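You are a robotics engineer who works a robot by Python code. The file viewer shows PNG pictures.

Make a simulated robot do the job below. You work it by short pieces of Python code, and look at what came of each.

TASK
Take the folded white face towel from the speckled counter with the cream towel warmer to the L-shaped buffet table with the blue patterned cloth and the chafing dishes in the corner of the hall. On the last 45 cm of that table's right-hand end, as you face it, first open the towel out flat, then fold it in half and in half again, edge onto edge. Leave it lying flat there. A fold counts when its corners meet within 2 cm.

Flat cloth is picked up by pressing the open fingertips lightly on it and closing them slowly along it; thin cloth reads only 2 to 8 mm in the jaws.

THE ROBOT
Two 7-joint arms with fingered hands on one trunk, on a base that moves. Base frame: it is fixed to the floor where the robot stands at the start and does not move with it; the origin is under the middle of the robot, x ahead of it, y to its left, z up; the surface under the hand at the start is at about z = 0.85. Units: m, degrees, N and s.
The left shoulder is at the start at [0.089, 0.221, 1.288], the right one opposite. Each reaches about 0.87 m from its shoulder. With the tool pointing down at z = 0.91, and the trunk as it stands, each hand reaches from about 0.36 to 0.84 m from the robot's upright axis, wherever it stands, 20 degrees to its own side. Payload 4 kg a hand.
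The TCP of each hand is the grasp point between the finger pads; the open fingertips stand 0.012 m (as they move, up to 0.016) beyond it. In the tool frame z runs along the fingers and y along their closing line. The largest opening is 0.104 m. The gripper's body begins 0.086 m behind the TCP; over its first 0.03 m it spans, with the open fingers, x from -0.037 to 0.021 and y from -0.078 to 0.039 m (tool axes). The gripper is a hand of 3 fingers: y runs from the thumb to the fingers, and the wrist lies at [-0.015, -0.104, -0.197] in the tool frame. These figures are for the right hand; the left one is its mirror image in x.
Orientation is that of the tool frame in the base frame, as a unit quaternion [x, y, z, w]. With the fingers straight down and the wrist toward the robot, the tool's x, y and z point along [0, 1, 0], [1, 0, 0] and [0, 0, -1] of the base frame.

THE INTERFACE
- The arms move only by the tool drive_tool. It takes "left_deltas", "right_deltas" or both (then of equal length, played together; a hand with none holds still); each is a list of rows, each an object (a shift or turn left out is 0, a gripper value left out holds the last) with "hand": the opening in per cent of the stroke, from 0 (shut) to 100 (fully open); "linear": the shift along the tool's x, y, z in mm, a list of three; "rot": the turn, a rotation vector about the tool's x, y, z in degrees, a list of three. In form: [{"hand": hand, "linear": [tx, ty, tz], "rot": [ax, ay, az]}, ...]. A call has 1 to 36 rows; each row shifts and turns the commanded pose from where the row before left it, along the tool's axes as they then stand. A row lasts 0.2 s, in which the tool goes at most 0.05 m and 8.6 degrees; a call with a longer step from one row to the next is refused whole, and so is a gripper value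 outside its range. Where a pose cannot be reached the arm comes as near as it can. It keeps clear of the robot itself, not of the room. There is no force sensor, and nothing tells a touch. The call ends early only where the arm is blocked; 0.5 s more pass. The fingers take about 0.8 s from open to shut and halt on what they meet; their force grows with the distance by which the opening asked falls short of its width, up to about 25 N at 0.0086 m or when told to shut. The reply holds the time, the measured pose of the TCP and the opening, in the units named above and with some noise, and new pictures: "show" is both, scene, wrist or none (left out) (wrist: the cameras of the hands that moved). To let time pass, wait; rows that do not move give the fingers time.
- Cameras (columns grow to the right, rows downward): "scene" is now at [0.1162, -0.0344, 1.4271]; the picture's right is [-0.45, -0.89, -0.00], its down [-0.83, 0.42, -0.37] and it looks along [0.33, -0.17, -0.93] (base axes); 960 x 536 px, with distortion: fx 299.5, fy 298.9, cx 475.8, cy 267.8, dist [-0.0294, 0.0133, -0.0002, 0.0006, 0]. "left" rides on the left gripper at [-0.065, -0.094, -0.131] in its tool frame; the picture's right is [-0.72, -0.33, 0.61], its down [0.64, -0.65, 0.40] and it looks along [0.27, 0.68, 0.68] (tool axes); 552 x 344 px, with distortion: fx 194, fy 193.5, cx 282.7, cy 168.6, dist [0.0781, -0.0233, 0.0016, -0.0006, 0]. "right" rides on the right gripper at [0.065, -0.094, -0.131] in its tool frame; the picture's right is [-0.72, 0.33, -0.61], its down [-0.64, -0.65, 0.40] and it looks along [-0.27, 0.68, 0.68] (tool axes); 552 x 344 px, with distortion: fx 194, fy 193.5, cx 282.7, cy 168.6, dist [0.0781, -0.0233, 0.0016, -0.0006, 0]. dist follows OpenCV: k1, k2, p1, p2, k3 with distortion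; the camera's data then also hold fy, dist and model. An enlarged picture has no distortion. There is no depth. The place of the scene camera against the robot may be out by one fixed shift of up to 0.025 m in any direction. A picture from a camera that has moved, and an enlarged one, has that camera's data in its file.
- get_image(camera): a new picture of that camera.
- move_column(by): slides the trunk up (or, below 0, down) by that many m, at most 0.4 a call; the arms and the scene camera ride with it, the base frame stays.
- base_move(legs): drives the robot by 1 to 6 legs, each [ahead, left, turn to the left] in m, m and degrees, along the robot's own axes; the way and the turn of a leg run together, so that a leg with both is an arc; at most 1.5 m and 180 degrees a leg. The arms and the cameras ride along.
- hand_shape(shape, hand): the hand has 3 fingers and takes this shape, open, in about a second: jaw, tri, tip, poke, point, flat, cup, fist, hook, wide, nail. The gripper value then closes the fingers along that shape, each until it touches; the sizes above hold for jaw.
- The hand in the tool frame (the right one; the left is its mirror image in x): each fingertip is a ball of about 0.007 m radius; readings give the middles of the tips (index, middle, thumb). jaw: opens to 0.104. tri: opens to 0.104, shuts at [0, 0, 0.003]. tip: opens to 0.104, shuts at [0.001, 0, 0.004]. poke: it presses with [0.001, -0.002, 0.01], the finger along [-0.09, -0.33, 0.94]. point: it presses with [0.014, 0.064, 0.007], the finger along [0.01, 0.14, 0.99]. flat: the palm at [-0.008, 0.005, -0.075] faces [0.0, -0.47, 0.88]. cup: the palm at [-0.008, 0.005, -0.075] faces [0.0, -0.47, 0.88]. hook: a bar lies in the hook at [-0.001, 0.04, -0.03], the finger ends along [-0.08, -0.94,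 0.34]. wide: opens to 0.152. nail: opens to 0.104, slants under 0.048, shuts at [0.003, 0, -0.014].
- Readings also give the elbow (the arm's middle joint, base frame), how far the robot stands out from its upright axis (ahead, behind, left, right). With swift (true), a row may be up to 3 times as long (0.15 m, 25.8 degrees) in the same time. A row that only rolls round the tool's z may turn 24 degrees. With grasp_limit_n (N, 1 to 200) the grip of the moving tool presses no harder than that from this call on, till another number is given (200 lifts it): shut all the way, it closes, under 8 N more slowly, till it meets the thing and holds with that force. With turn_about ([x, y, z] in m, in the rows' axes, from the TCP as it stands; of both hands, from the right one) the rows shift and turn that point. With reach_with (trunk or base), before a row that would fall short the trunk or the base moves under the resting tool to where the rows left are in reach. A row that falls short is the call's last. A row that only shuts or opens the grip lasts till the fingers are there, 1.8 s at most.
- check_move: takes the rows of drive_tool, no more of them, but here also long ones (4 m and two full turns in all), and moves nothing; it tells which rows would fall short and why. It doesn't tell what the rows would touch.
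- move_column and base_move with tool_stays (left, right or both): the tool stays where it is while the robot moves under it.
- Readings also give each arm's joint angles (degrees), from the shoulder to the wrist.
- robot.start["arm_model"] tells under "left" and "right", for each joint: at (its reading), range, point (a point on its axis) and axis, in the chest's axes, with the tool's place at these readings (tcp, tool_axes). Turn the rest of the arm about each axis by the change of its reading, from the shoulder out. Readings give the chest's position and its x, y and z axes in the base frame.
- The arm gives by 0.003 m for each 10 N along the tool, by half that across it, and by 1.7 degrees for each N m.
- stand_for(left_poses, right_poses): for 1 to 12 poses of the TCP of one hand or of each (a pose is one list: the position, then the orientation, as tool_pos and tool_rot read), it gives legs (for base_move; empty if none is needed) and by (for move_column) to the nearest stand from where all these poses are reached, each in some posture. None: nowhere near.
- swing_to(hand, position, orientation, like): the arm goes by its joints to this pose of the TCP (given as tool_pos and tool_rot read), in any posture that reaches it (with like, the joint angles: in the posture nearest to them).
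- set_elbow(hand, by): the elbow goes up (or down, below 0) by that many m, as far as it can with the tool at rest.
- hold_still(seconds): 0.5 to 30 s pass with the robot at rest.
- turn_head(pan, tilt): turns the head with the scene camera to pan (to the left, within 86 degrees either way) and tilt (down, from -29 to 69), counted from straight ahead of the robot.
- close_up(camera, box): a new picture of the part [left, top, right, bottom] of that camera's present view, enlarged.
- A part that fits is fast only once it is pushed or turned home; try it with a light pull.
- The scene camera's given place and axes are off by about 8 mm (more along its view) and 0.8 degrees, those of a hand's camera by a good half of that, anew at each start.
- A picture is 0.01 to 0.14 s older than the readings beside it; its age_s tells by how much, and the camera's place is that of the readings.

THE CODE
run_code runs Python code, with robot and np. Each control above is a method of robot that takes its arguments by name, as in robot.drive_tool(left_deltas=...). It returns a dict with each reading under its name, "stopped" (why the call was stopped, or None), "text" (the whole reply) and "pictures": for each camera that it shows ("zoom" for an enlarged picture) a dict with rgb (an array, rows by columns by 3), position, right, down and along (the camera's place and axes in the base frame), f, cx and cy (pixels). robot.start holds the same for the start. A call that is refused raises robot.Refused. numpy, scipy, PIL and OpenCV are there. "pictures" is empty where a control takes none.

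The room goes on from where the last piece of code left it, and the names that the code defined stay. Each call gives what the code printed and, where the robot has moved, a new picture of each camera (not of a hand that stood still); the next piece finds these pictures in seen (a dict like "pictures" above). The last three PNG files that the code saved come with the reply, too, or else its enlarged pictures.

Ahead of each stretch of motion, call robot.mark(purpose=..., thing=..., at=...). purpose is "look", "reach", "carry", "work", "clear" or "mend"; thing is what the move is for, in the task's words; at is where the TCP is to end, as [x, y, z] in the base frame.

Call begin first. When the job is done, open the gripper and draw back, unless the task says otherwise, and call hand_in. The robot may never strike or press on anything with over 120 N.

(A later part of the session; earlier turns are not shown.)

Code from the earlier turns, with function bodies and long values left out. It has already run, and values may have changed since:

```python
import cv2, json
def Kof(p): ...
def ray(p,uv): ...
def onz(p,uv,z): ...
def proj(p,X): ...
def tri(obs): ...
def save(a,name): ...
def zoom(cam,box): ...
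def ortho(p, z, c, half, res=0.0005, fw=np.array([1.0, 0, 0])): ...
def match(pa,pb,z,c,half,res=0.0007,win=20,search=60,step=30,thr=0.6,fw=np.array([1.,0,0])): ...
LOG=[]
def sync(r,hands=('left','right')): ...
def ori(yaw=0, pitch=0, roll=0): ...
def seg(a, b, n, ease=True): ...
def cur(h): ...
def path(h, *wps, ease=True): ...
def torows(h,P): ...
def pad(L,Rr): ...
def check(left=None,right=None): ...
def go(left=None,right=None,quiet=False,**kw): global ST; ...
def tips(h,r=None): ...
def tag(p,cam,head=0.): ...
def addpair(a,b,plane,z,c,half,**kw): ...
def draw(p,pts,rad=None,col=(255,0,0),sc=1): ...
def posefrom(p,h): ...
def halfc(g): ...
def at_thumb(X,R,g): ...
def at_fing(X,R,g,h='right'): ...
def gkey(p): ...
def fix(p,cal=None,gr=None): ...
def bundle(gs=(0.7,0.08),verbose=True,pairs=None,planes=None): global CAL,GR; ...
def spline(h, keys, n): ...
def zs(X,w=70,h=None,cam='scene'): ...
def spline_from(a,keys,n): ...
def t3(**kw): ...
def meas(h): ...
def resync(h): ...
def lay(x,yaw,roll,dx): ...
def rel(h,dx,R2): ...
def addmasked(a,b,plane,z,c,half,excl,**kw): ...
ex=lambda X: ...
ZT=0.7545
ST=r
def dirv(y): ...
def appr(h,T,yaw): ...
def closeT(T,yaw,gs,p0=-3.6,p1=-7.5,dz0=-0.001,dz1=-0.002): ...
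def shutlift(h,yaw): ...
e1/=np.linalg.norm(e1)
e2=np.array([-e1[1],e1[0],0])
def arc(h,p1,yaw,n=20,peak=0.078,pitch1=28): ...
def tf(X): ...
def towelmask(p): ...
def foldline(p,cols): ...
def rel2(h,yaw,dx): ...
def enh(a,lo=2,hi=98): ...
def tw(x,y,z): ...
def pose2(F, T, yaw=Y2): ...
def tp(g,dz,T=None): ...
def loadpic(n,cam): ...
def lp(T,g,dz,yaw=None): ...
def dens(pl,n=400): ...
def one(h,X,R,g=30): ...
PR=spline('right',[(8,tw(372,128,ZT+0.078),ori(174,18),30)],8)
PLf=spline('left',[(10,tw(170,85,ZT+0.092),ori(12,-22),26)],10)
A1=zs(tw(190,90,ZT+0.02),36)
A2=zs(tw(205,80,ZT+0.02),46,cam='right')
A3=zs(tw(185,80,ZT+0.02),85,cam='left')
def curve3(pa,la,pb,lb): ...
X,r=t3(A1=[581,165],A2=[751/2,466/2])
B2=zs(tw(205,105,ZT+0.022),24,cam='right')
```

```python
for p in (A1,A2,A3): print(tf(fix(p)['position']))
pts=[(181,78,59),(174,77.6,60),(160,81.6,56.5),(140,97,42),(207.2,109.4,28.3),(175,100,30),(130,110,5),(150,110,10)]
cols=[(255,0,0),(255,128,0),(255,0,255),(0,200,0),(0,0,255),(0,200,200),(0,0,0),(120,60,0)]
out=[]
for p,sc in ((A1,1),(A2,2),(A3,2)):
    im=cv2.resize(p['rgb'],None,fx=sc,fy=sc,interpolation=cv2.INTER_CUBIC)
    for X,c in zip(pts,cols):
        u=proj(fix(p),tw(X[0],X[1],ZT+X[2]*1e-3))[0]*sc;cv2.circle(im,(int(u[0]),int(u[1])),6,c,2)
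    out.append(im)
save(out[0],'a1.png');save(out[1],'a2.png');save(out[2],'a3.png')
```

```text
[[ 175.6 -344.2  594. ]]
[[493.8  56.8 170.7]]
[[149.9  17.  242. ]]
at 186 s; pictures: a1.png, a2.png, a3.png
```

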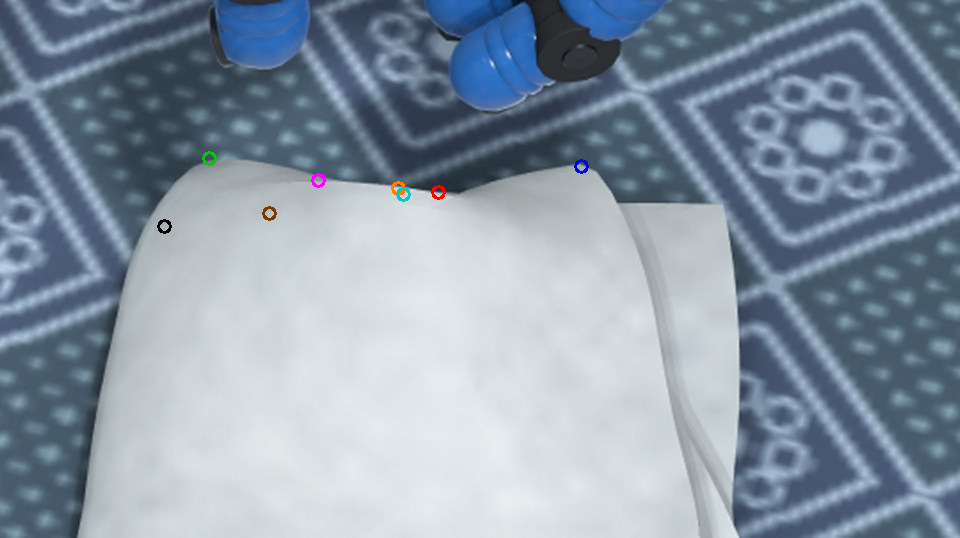

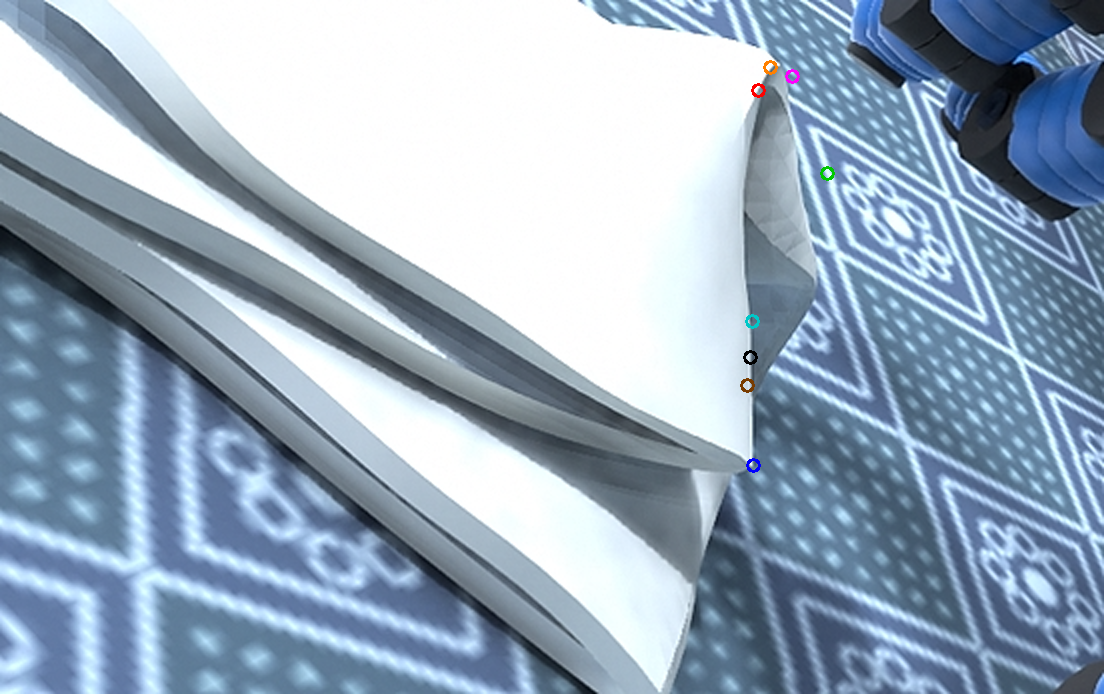

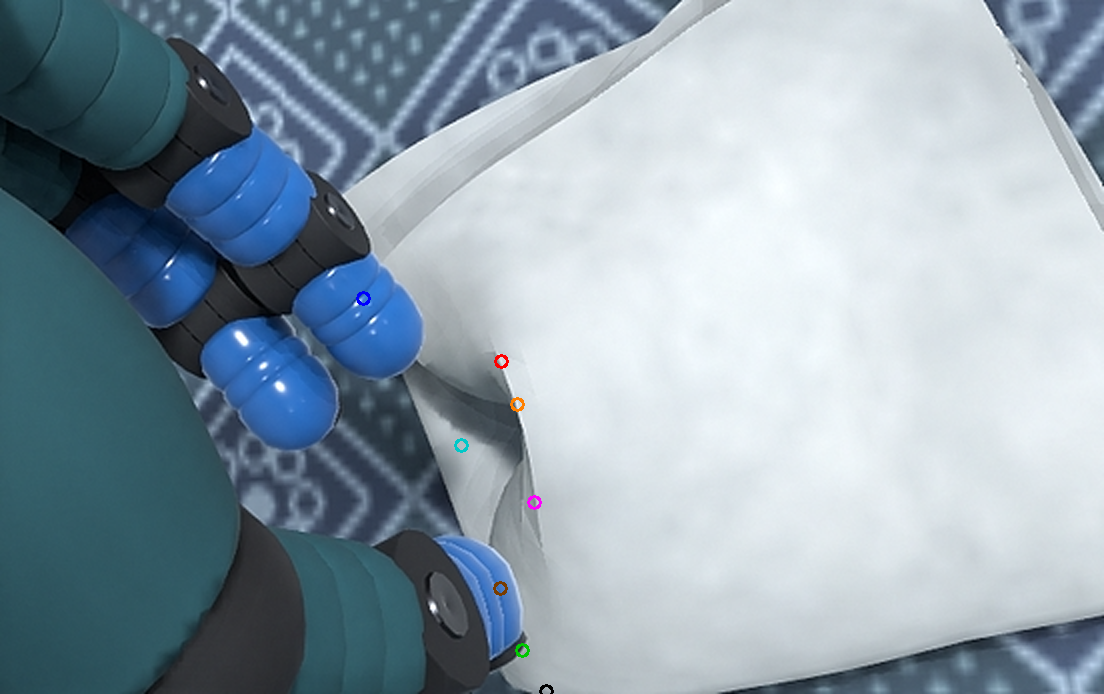

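```python
print('crease',curve3(A1,[[565,166],[550,168],[520,173],[490,182],[465,191]],A2,np.array([[751,466],[751,400],[749,330],[746,260],[745,200],[750,130],[758,92]])/2))
Rg=ori(-15,8)
Xg=tw(205,96,ZT+0.0345)
P=spline('left',[(7,tw(204,103,ZT+0.068),Rg,28),(12,Xg,Rg,28)],12)
r=check(left=P)
print(one('left',tw(230,102,ZT+0.027),ori(-12,18),0)[:200])
print(tf(Xg+Rg.apply([[-0.0063,0.0215,0.004],[0.0105,0.0205,0.004],[0,-0.0222,0.003]])))
```

```text
crease [[204.4 110.   26.9   0.4]
 [201.7 110.5  25.6   0.4]
 [196.3 111.4  22.8   0.3]
 [190.6 105.2  28.    0. ]
 [185.9  95.7  37.1   0. ]]
every row is in reach
left fingertips at the last pose, as now bent (base frame): [[-0.534, 6.326, 0.788], [-0.529, 6.342, 0.788], [-0.572, 6.342, 0.784]]
every row is in reach
left fingertips at the last pose, as now bent (base frame): [[-0.508, 6.331, 0.784], [-0.504, 6.348, 0.784], [-0.545, 6.345, 0.773]]
[[225.3  85.7  33.5]
 [227.5 102.4  33.4]
 [183.8 100.1  28.4]]
at 186 s; pictures: scene
```

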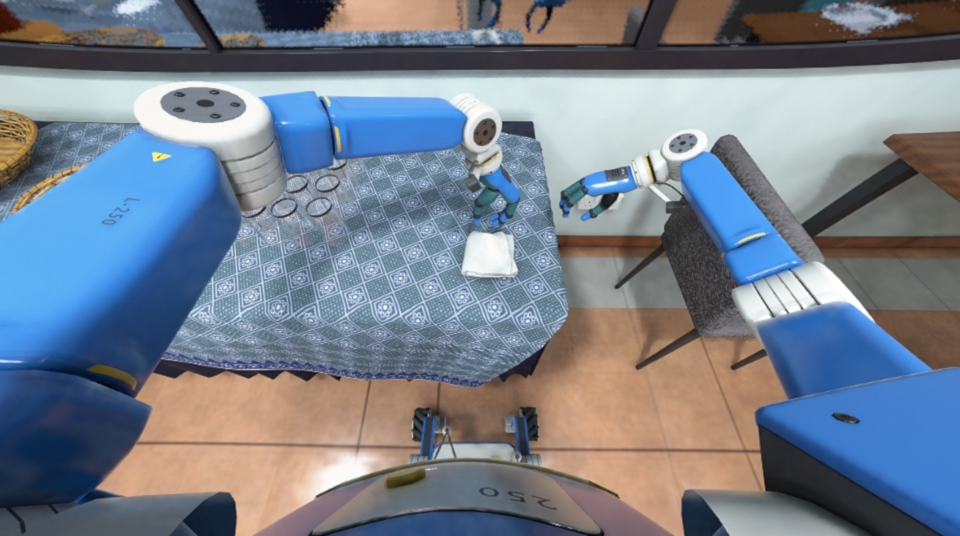

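```python
B3=zs(tw(190,95,ZT+0.035),36,cam='left');B1=zs(tw(190,100,ZT+0.03),16)
save(cv2.resize(enh(B3['rgb']),None,fx=2,fy=2,interpolation=cv2.INTER_CUBIC),'b3.png');save(enh(B1['rgb']),'b1.png')
print(curve3(A1,[[520,173],[500,179],[480,186],[460,194]],A3,np.array([[410,352],[425,368],[450,385],[480,397],[512,405]])/2))
print(curve3(A1,[[520,173],[500,179],[480,186],[460,194]],A3,np.array([[410,335],[440,345],[470,350],[497,352]])/2))
```

```text
[[194.7 103.   32.7   1.3]
 [192.3 101.5  33.6   0. ]
 [188.7  99.6  33.8   0. ]
 [185.1  96.5  35.2   0. ]]
[[195.4  99.2  38.3   0.3]
 [192.   94.9  42.    0. ]
 [188.4  89.1  47.1   0. ]
 [184.8  82.4  53.    0. ]]
at 186 s; pictures: b3.png, b1.png
```

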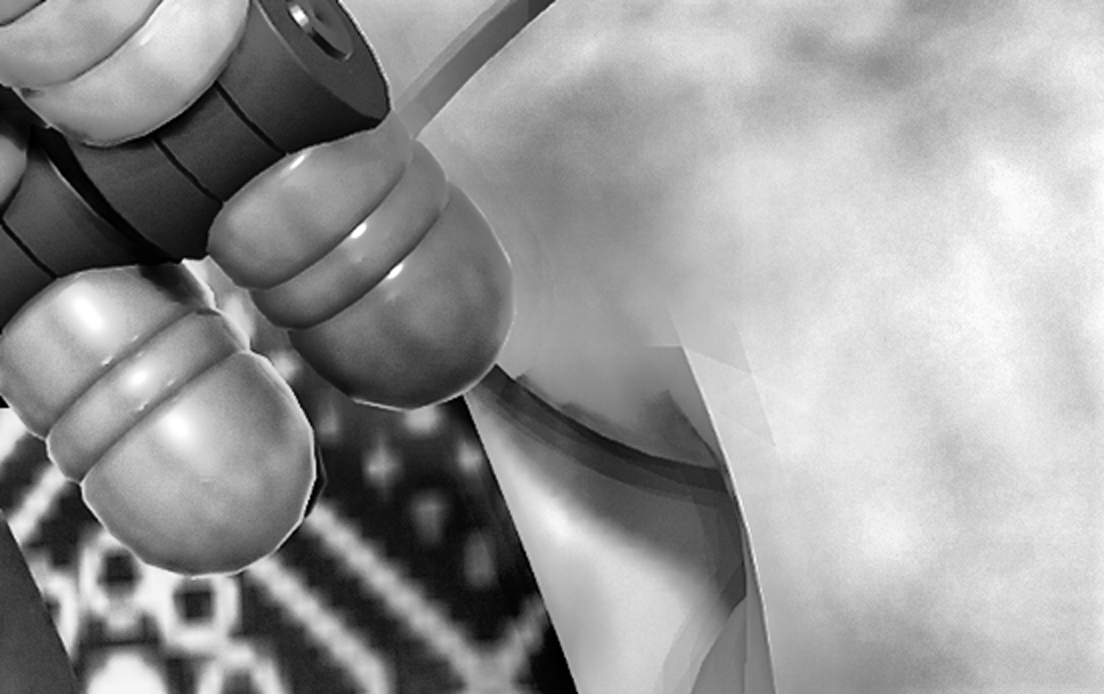

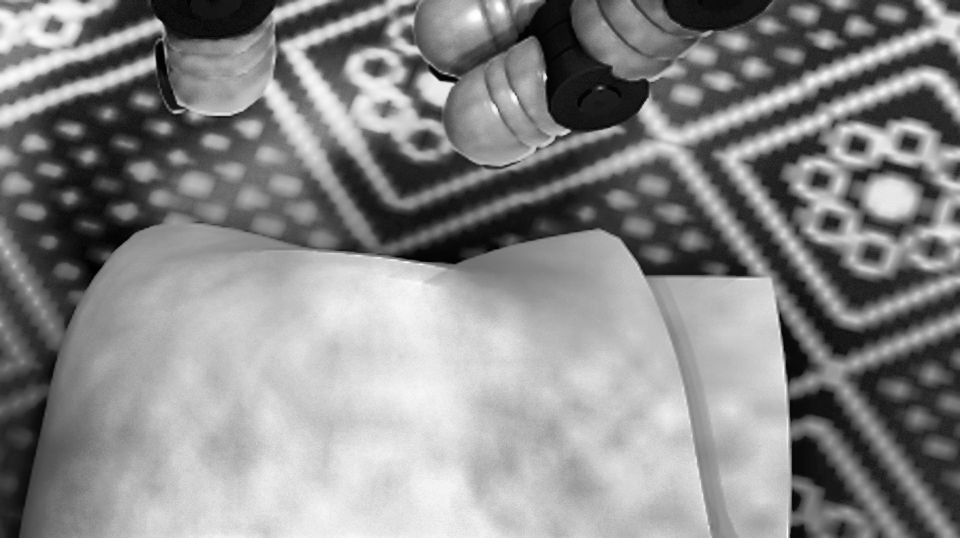

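```python
Rg=ori(-28,22)
M=tw(199,98,ZT+0.0305)
Xg=M-Rg.apply([0,0,0.0035])
robot.mark(purpose='reach',thing='white face towel: far corner of the top half',at=Xg.tolist())
P=spline('left',[(9,Xg+0.005*e2-0.001*e1+[0,0,0.034],Rg,32),(14,Xg,Rg,32)],14)
print([np.round(np.linalg.norm(w['rot']),1) for w in torows('left',P)])
print([tf(p+R.apply([0,-halfc(g),0.003]))[0].tolist() for p,R,g in P])
r=check(left=P)
print(one('left',tw(228,102,ZT+0.029),ori(-18,22),0)[:100])
if 'every row' in r['text']:
    r=go(left=P,grasp_limit_n=4)
    print(tf(tips('left')),ST['left_elbow'])
    A1=zs(tw(190,90,ZT+0.03),30);A2=zs(tw(200,90,ZT+0.03),38,cam='right');A3=zs(tw(190,90,ZT+0.03),85,cam='left')
    save(A1['rgb'],'a1.png');save(cv2.resize(A2['rgb'],None,fx=2,fy=2,interpolation=cv2.INTER_CUBIC),'a2.png');save(cv2.resize(A3['rgb'],None,fx=2,fy=2,interpolation=cv2.INTER_CUBIC),'a3.png')
```

```text
[np.float64(6.5), np.float64(6.5), np.float64(6.5), np.float64(6.5), np.float64(6.5), np.float64(6.5), np.float64(6.5), np.float64(6.5), np.float64(6.5), np.float64(0.0), np.float64(0.0), np.float64(0.0), np.float64(0.0), np.float64(0.0)]
[[153.8, 84.5, 95.0], [157.4, 89.5, 92.0], [161.0, 94.0, 88.2], [164.4, 98.2, 83.8], [167.6, 101.9, 78.8], [170.6, 105.2, 73.4], [173.3, 108.0, 67.7], [175.6, 110.3, 61.9], [177.4, 112.1, 55.9], [177.6, 111.9, 51.2], [177.9, 111.3, 45.0], [178.1, 110.3, 37.9], [178.3, 108.9, 30.1], [178.4, 107.1, 21.9]]
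left hand would fall short: row 9, 11, 13 (row 9: the arm is stretched; short by 0.004 m and 6.0 degrees; the last pose is in reach with the trunk moved by -0.1 m; with reach_with the robot looks for a place from which the rows are in reach)
left fingertips at the last pose, as now bent (base frame): [[-0.544, 6.325, 0.793], [-0.536, 6.34, 0.793], [-0.575, 6.349, 0.778]]
left hand would fall short: row 1 (row 1: the arm is stretched; short by 0.003 m and 2.0 degrees; th
at 186 s; pictures: scene
```

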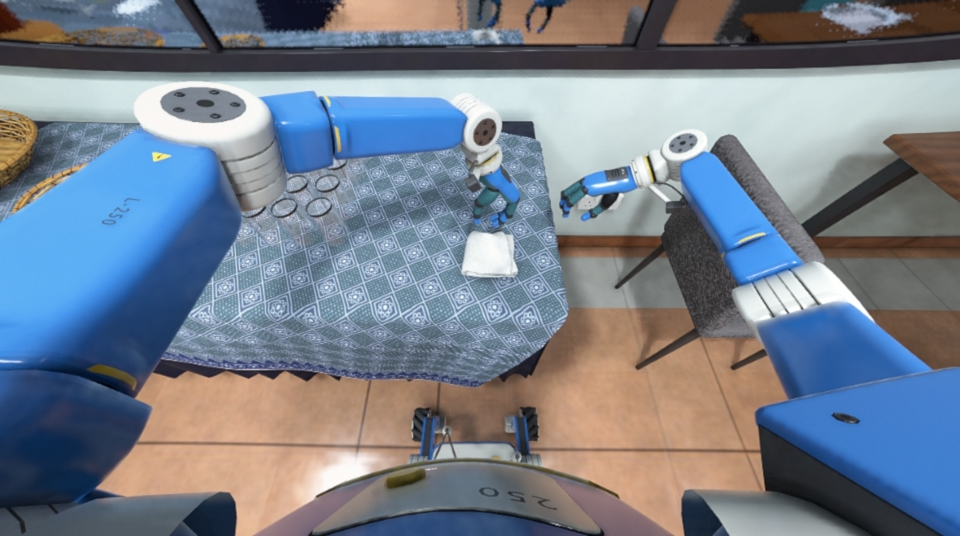

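```python
for yw,pt,rl in [(-28,22,12),(-28,22,-12),(-20,22,0),(-20,22,8),(-20,22,-8),(-12,22,0)]:
    R=ori(yw,pt,rl);X=M-R.apply([0,0,0.0035])
    print(yw,pt,rl,'wrist',tf(X+R.apply([0.015,-0.104,-0.197]))[0],'|',one('left',X,R)[:95].replace('\n',' '),'|',one('left',X+0.03*e1+0.004*e2,R)[:95].replace('\n',' '))
print(ST['left_joint angles'],[j['range'] for j in robot.start['arm_model']['left']['joints']] if 'joints' in robot.start['arm_model']['left'] else robot.start['arm_model']['left'].keys())
```

```text
-28 22 12 wrist [ 31.6 142.5 176.3] | every row is in reach left fingertips at the last pose, as now bent (base frame): [[-0.543, 6.3 | every row is in reach left fingertips at the last pose, as now bent (base frame): [[-0.513, 6.3
-28 22 -12 wrist [ 67.5 217.8 170.5] | left hand would fall short: row 1 (row 1: the arm is stretched; short by 0.022 m and 20.0 degre | left hand would fall short: row 1 (row 1: the arm is stretched; short by 0.032 m and 22.0 degre
-20 22 0 wrist [ 38.1 159.4 177.4] | every row is in reach left fingertips at the last pose, as now bent (base frame): [[-0.542, 6.3 | left hand would fall short: row 1 (row 1: the arm is stretched; short by 0.005 m and 3.0 degree
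-20 22 8 wrist [ 30.4 132.4 177.6] | every row is in reach left fingertips at the last pose, as now bent (base frame): [[-0.542, 6.3 | every row is in reach left fingertips at the last pose, as now bent (base frame): [[-0.512, 6.3
-20 22 -8 wrist [ 47.2 185.6 173.7] | left hand would fall short: row 1 (row 1: the arm is stretched; short by 0.012 m and 8.0 degree | left hand would fall short: row 1 (row 1: the arm is stretched; short by 0.019 m and 12.0 degre
-12 22 0 wrist [ 31.1 136.4 177.4] | every row is in reach left fingertips at the last pose, as now bent (base frame): [[-0.541, 6.3 | every row is in reach left fingertips at the last pose, as now bent (base frame): [[-0.511, 6.3
[84.1, 24.6, -88.9, 67.9, 98.5, -58.7, -20.3] dict_keys(['at', 'range', 'point', 'axis', 'slides', 'tcp', 'tool_axes'])
at 186 s; pictures: scene
```

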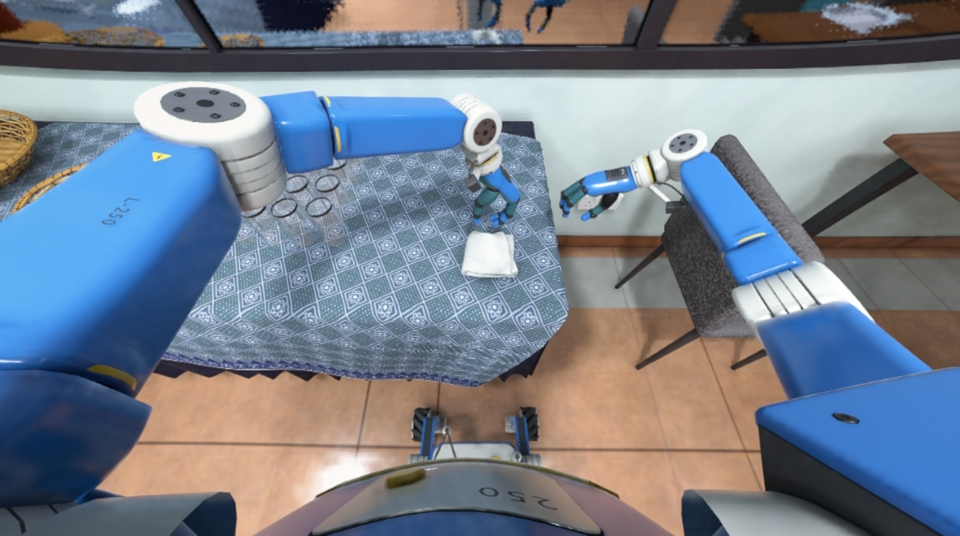

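```python
Rg=ori(-27,22,12)
Xg=M-Rg.apply([0,0,0.0035])
robot.mark(purpose='reach',thing='white face towel: far corner of the top half',at=Xg.tolist())
P=spline('left',[(8,Xg+0.005*e2-0.001*e1+[0,0,0.037],Rg,32),(13,Xg+0.001*e2+[0,0,0.003],Rg,32),(14,Xg,Rg,32)],14)
print([np.round(np.linalg.norm(w['rot']),1) for w in torows('left',P)])
print(tf(Xg+Rg.apply([[-0.0063,0.0235,0.004],[0.0105,0.0225,0.004],[0,-0.0242,0.003],[-0.065,-0.094,-0.131]])))
r=check(left=P)
if 'every row' in r['text']:
    r=go(left=P,grasp_limit_n=4)
    print(tf(tips('left')),ST['left_elbow'])
    A1=zs(tw(190,90,ZT+0.03),30);A2=zs(tw(200,90,ZT+0.03),38,cam='right');A3=zs(tw(190,90,ZT+0.03),85,cam='left')
    save(A1['rgb'],'a1.png');save(cv2.resize(A2['rgb'],None,fx=2,fy=2,interpolation=cv2.INTER_CUBIC),'a2.png');save(cv2.resize(A3['rgb'],None,fx=2,fy=2,interpolation=cv2.INTER_CUBIC),'a3.png')
```

```text
[np.float64(7.4), np.float64(7.4), np.float64(7.4), np.float64(7.4), np.float64(7.4), np.float64(7.4), np.float64(7.4), np.float64(7.4), np.float64(0.0), np.float64(0.0), np.float64(0.0), np.float64(0.0), np.float64(0.0), np.float64(0.0)]
[[217.3  83.7  37.6]
 [221.7  99.7  40.5]
 [178.1 106.7  21.9]
 [ 42.4  64.7 104.7]]
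every row is in reach
left fingertips at the last pose, as now bent (base frame): [[-0.543, 6.326, 0.791], [-0.537, 6.341, 0.795], [-0.575, 6.348, 0.778]]
left pos [-0.5595, 6.3397, 0.7894] err mm [-0.3  1.3  1.2] deg [0.2 0.2 0. ] w 0.0327 tips [[-0.0054, 0.0242, 0.0036], [0.011, 0.0235, 0.0041], [-0.0005, -0.0238, 0.0029]]
[[217.7  85.5  39.5]
 [222.3 101.1  42. ]
 [177.8 107.4  23.3]] [-0.8606, 6.1177, 1.0319]
at 190 s; pictures: scene, left, a1.png, a2.png, a3.png
```

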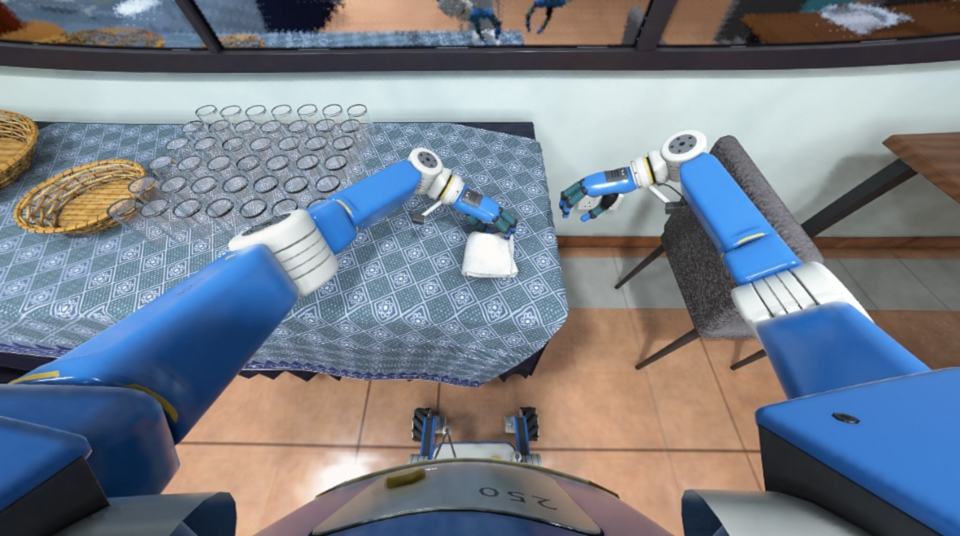

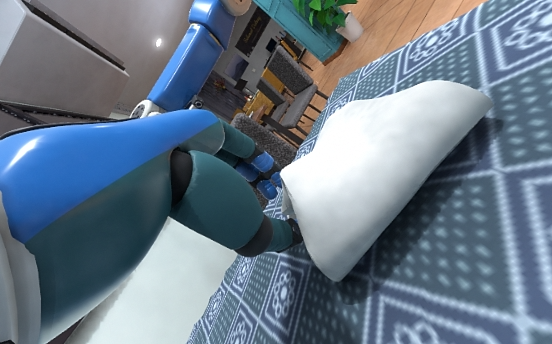

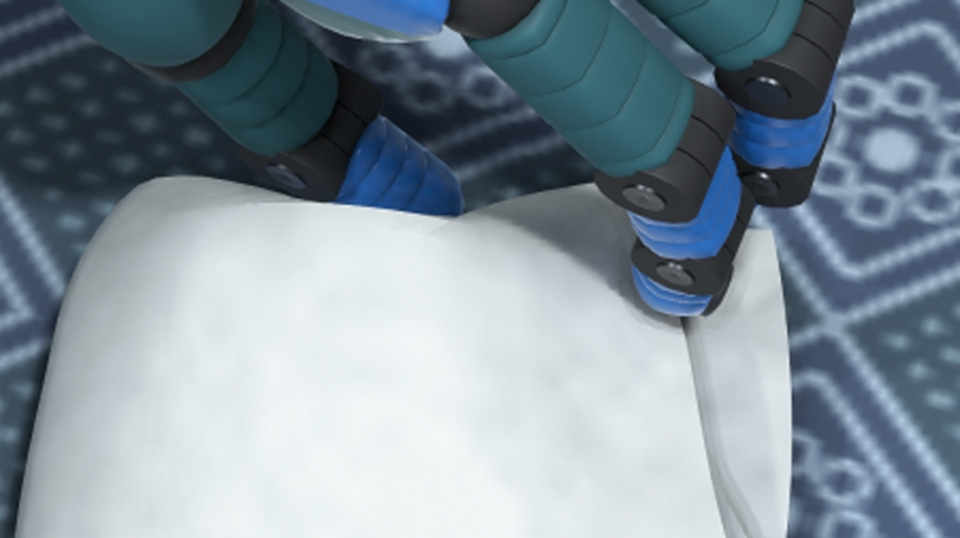

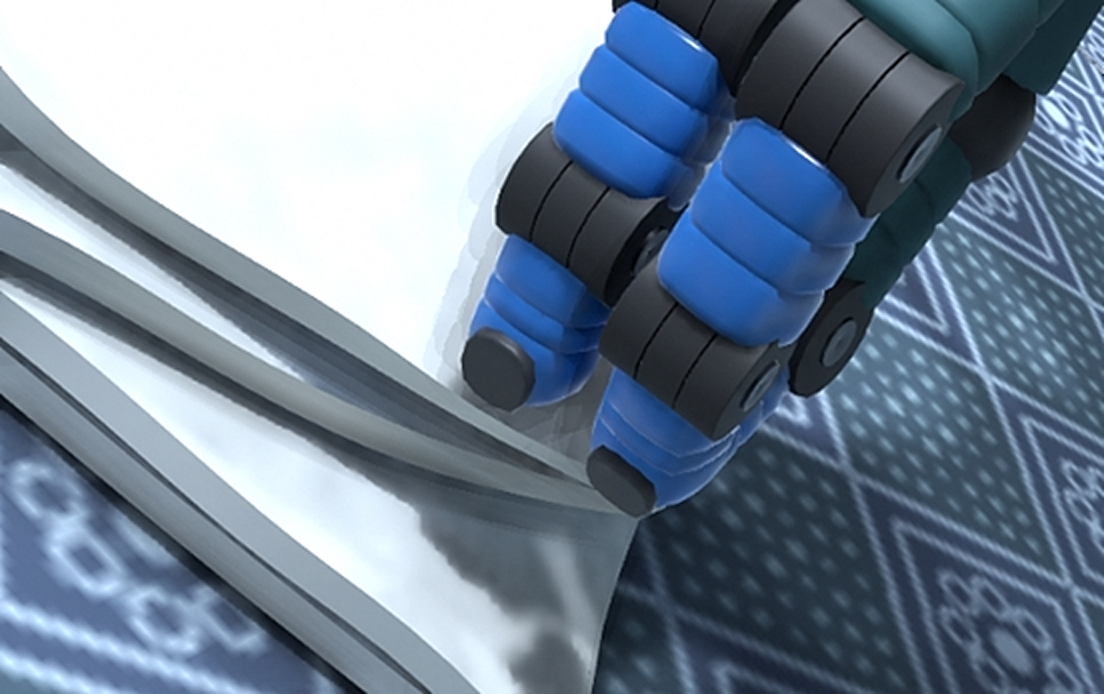

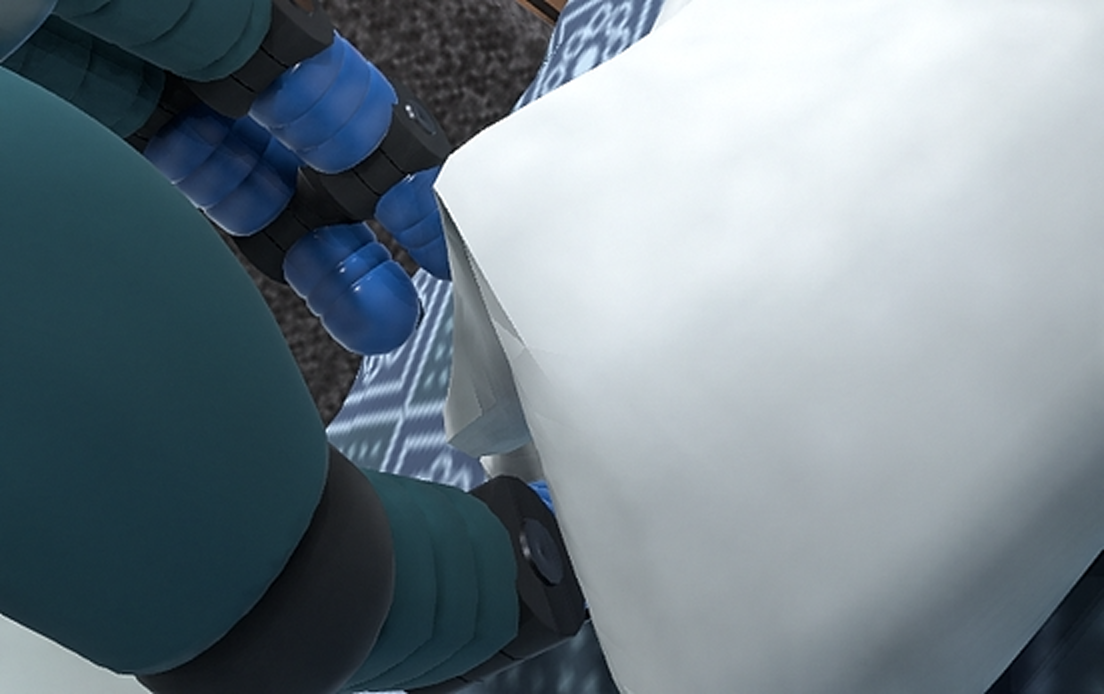

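```python
d=Rg.apply([0,1,0])
P=[(Xg+d*a*1e-3+[0,0,z*1e-3],Rg,g) for g,a,z in[(28,1.5,-2),(23.5,3.2,-3.5),(19,4.6,-3.8),(14.5,5.5,-3.2),(10,6,-2.4),(5,6,-1.6),(0,6,-1.2),(0,6,-1.2)]]
print([tf(p+R.apply([0,-halfc(g),0.003]))[0].tolist() for p,R,g in P])
r=go(left=P)
print(tf(tips('left')))
def look3(X,w=(30,38,85)):
    global A1,A2,A3
    A1=zs(X,w[0]);A2=zs(X,w[1],cam='right');A3=zs(X,w[2],cam='left')
    save(A1['rgb'],'a1.png');save(cv2.resize(A2['rgb'],None,fx=2,fy=2,interpolation=cv2.INTER_CUBIC),'a2.png');save(cv2.resize(A3['rgb'],None,fx=2,fy=2,interpolation=cv2.INTER_CUBIC),'a3.png')
look3(tw(197,92,ZT+0.03))
```

```text
[[181.3, 105.4, 21.3], [184.7, 103.9, 21.3], [187.9, 102.6, 22.4], [190.7, 101.4, 24.2], [193.1, 100.4, 26.1], [195.3, 99.4, 27.8], [197.5, 98.5, 29.2], [197.5, 98.5, 29.2]]
left pos [-0.5548, 6.3384, 0.7884] err mm [-0.6  2.5 -0.8] deg [0.2 0.2 0. ] w 0.0 tips [[-0.0065, 0.0055, 0.0057], [0.0108, 0.0041, 0.0056], [-0.0011, -0.0134, 0.0039]]
[[207.   90.4  29.5]
 [211.1 107.   32.4]
 [191.7 102.2  25.2]]
at 192 s; pictures: scene, left, a1.png, a2.png, a3.png
```

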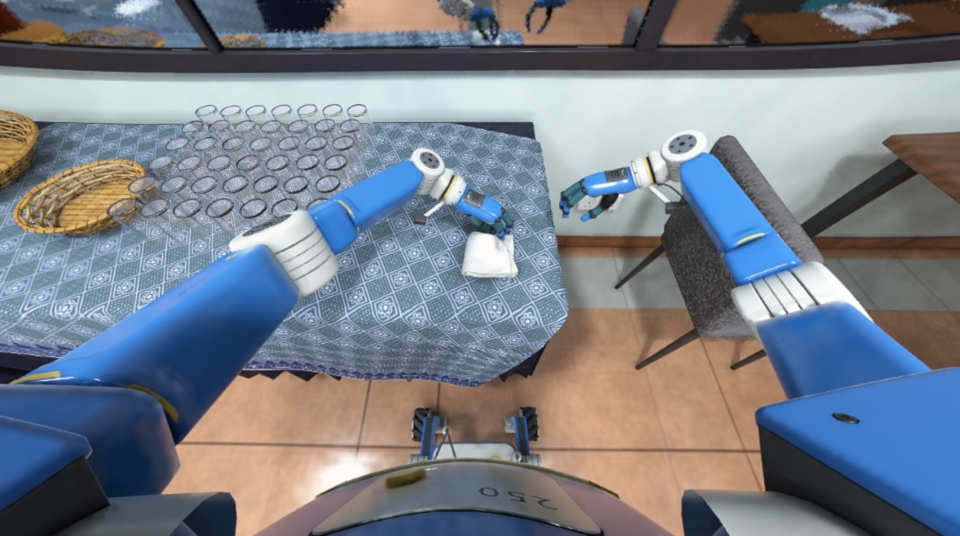

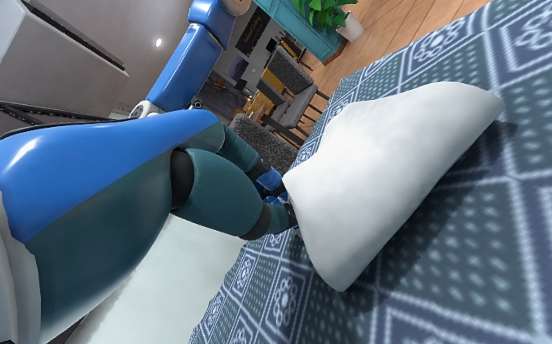

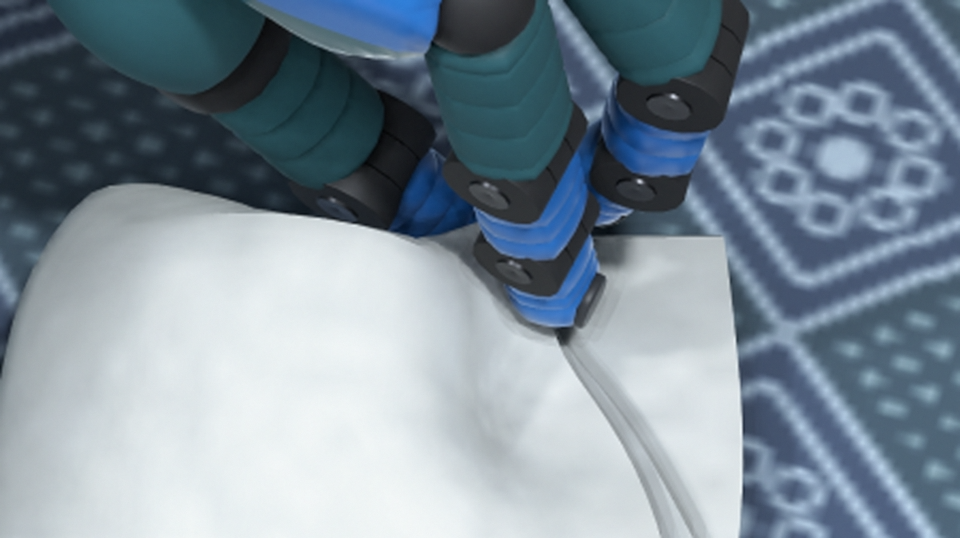

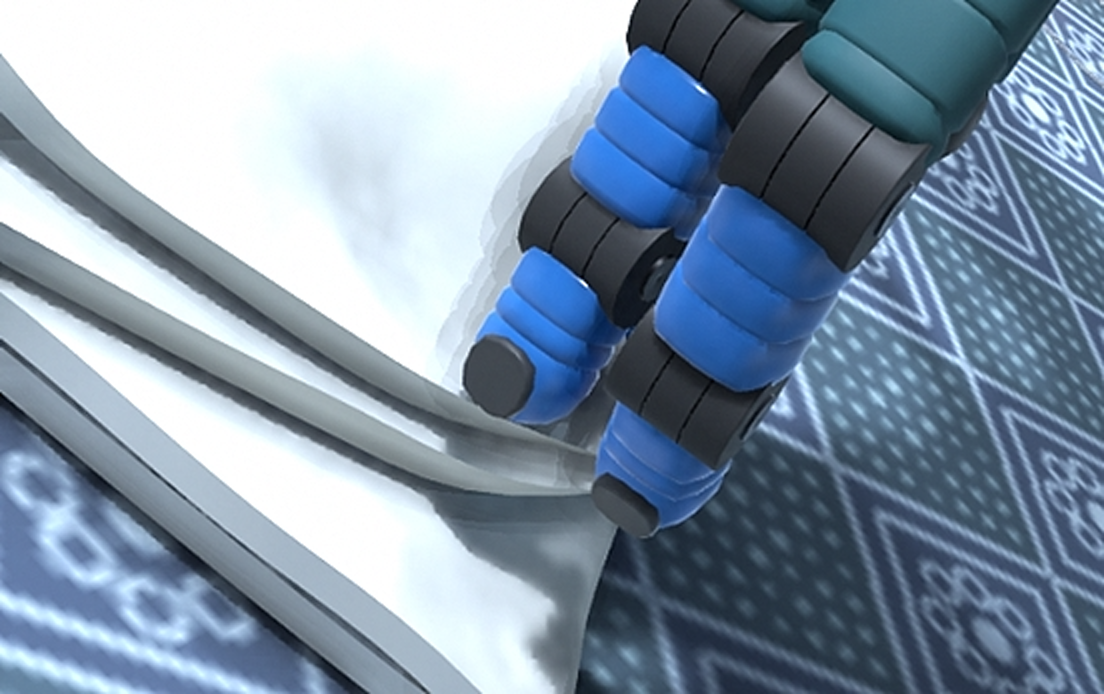

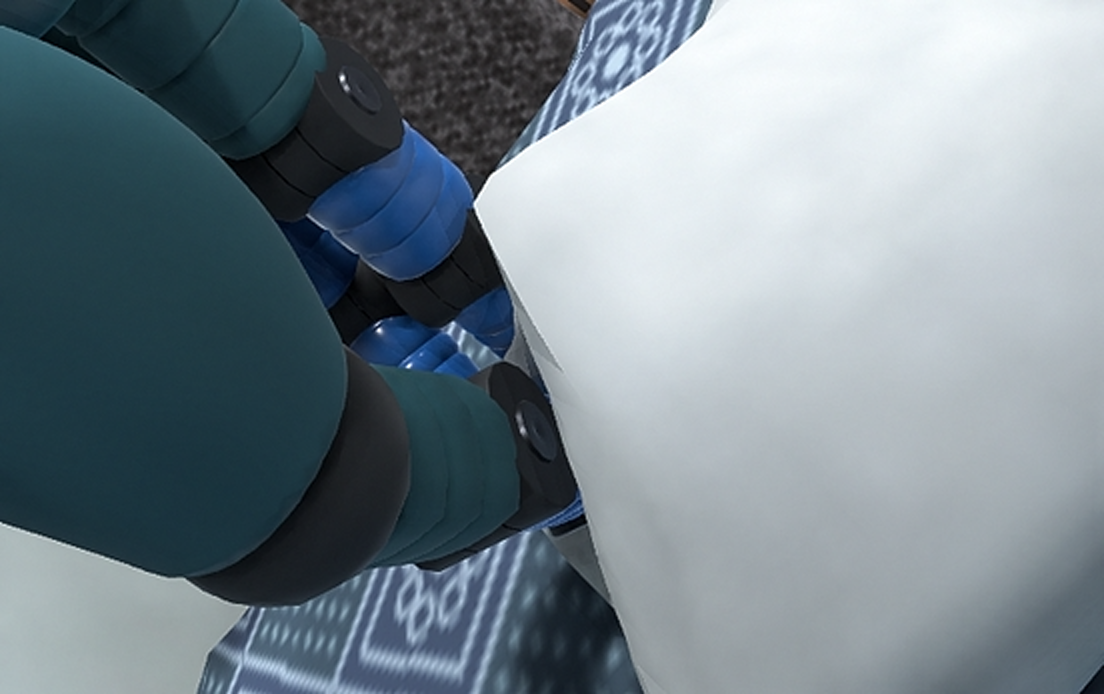

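```python
for l in LOG[-40:]:
    if l[1]==0: print(l[0],l[2],l[3],round((l[3][0][1]-l[3][2][1])*1e3,1))
B1=zs(tw(200,100,ZT+0.025),12);B2=zs(tw(202,100,ZT+0.022),20,cam='right');B3=zs(tw(198,100,ZT+0.028),36,cam='left')
save(B1['rgb'],'b1.png');save(draw(B2,tips('left'),0.007,sc=2),'b2.png');save(draw(B3,tips('left'),0.007,sc=2),'b3.png')
print('L4',curve3(A1,[[562,338],[580,365],[610,405],[635,455],[655,510]],A2,np.array([[590,455],[520,432],[440,398],[350,350],[260,285],[170,218],[100,165]])/2))
```

```text
left 0.0101 [[-0.0058, 0.0099, 0.0036], [0.0108, 0.0104, 0.0032], [-0.0013, -0.0084, 0.0005]] 18.3
right 0.0097 [[0.0055, 0.0092, 0.0029], [-0.0113, 0.0102, 0.0032], [0.0012, -0.0078, 0.0008]] 17.0
left 0.0102 [[-0.0059, 0.0107, 0.0027], [0.0108, 0.0104, 0.0032], [-0.0006, -0.0074, 0.0011]] 18.1
right 0.01 [[0.0051, 0.0113, 0.0028], [-0.0113, 0.0102, 0.0032], [0.0017, -0.0073, 0.0013]] 18.6
left 0.0102 [[-0.0059, 0.0107, 0.0027], [0.0108, 0.0104, 0.0032], [-0.0006, -0.0074, 0.0011]] 18.1
right 0.01 [[0.0051, 0.0113, 0.0028], [-0.0113, 0.0102, 0.0032], [0.0017, -0.0073, 0.0013]] 18.6
right 0.0158 [[0.0058, 0.0104, 0.0027], [-0.0113, 0.013, 0.0023], [-0.0003, -0.0087, 0.0017]] 19.1
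right 0.0124 [[0.0058, 0.0104, 0.0027], [-0.0109, 0.0122, 0.0025], [-0.0003, -0.0083, 0.001]] 18.7
right 0.0125 [[0.0058, 0.0104, 0.0027], [-0.0109, 0.0122, 0.0025], [-0.0003, -0.0083, 0.001]] 18.7
right 0.0125 [[0.0058, 0.0104, 0.0027], [-0.0109, 0.0122, 0.0025], [-0.0003, -0.0083, 0.001]] 18.7
left 0.0165 [[-0.0064, 0.0139, 0.0028], [0.0111, 0.0138, 0.0033], [-0.0011, -0.0111, 0.0022]] 25.0
left 0.0091 [[-0.0063, 0.0096, 0.0031], [0.0106, 0.0111, 0.0029], [-0.0014, -0.0082, 0.0021]] 17.8
left 0.0093 [[-0.0063, 0.0096, 0.0031], [0.0107, 0.0105, 0.0035], [-0.0014, -0.0082, 0.0021]] 17.8
left 0.0093 [[-0.0063, 0.0096, 0.0031], [0.0107, 0.0105, 0.0035], [-0.0014, -0.0082, 0.0021]] 17.8
left 0.0093 [[-0.0063, 0.0096, 0.0031], [0.0107, 0.0105, 0.0035], [-0.0014, -0.0082, 0.0021]] 17.8
left 0.0 [[-0.0065, 0.0055, 0.0057], [0.0108, 0.0041, 0.0056], [-0.0011, -0.0134, 0.0039]] 18.9
L4 [[209.   86.4  22.    0. ]
 [211.8  81.5  21.9   0. ]
 [216.3  73.8  22.5   0. ]
 [220.   64.2  23.5   0. ]
 [222.9  53.7  24.3   0. ]]
at 192 s; pictures: b1.png, b2.png, b3.png
```

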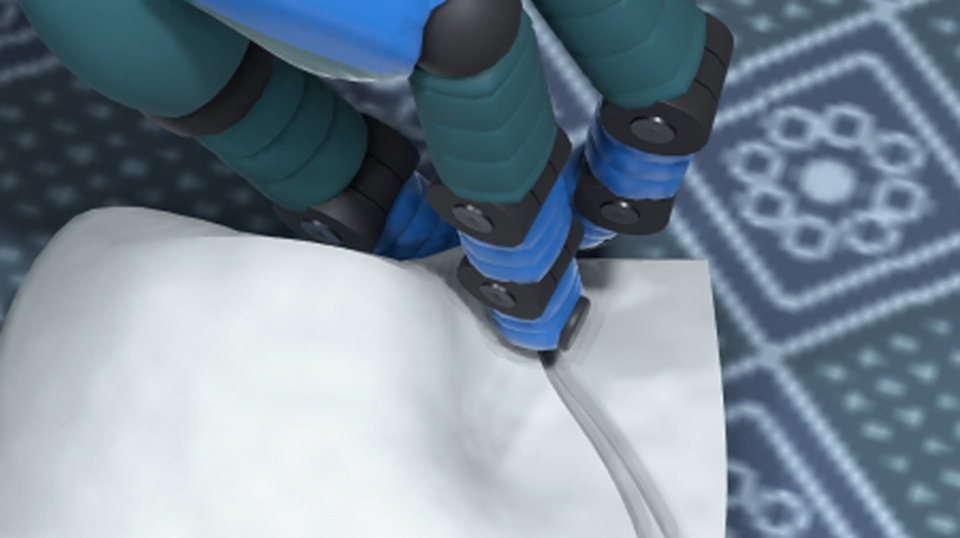

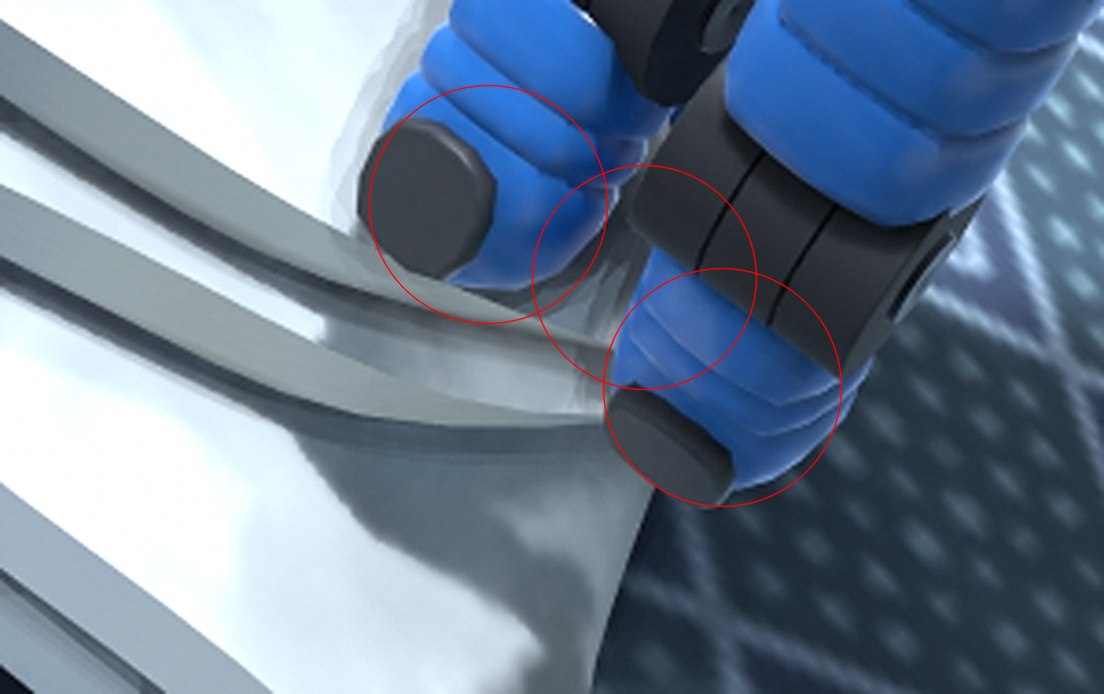

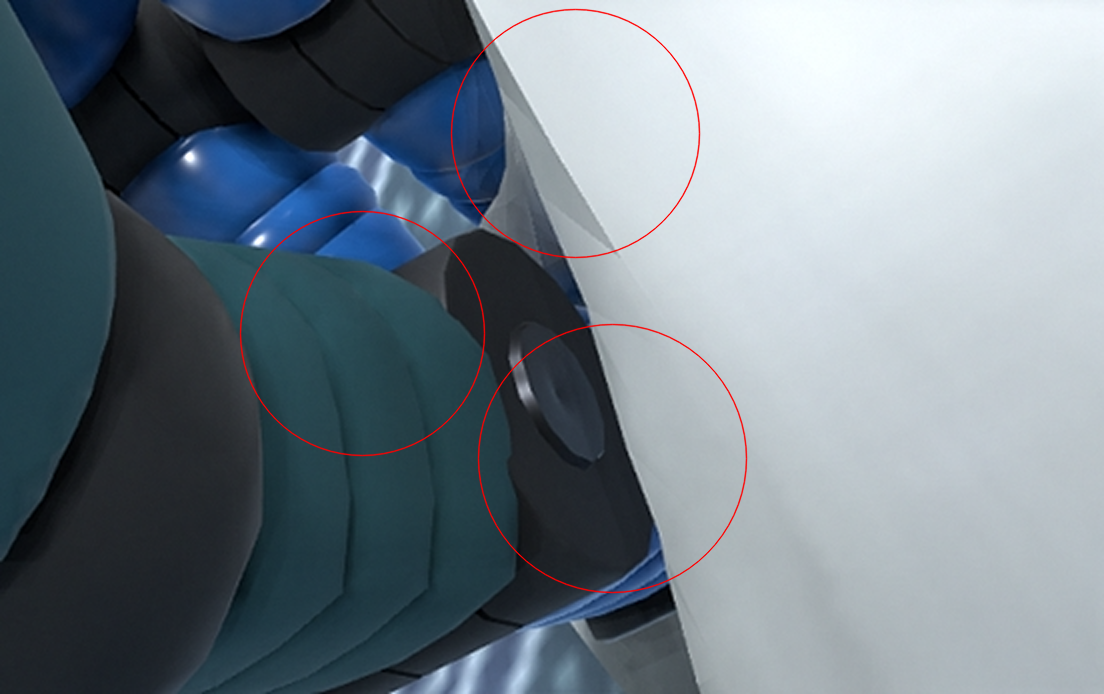

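```python
robot.mark(purpose='work',thing='white face towel: draw the top half flat, edge onto edge',at=tw(232,103,ZT+0.03).tolist())
p,R,g=cur('left')
P=spline('left',[(5,p+0.016*e1+0.002*e2+[0,0,0.002],R,0)],5)
r=go(left=P)
print(tf(tips('left')))
look3(tw(195,75,ZT+0.025),(45,55,120))
```

```text
left pos [-0.539, 6.3385, 0.7913] err mm [-0.9  1.8  0.1] deg [0.2 0.2 0. ] w 0.0 tips [[-0.0065, 0.0055, 0.0057], [0.0108, 0.0041, 0.0056], [-0.0011, -0.0134, 0.0039]]
[[222.7  91.6  32.4]
 [226.8 108.3  35.3]
 [207.5 103.4  28.1]]
at 194 s; pictures: scene, left, a1.png, a2.png, a3.png
```

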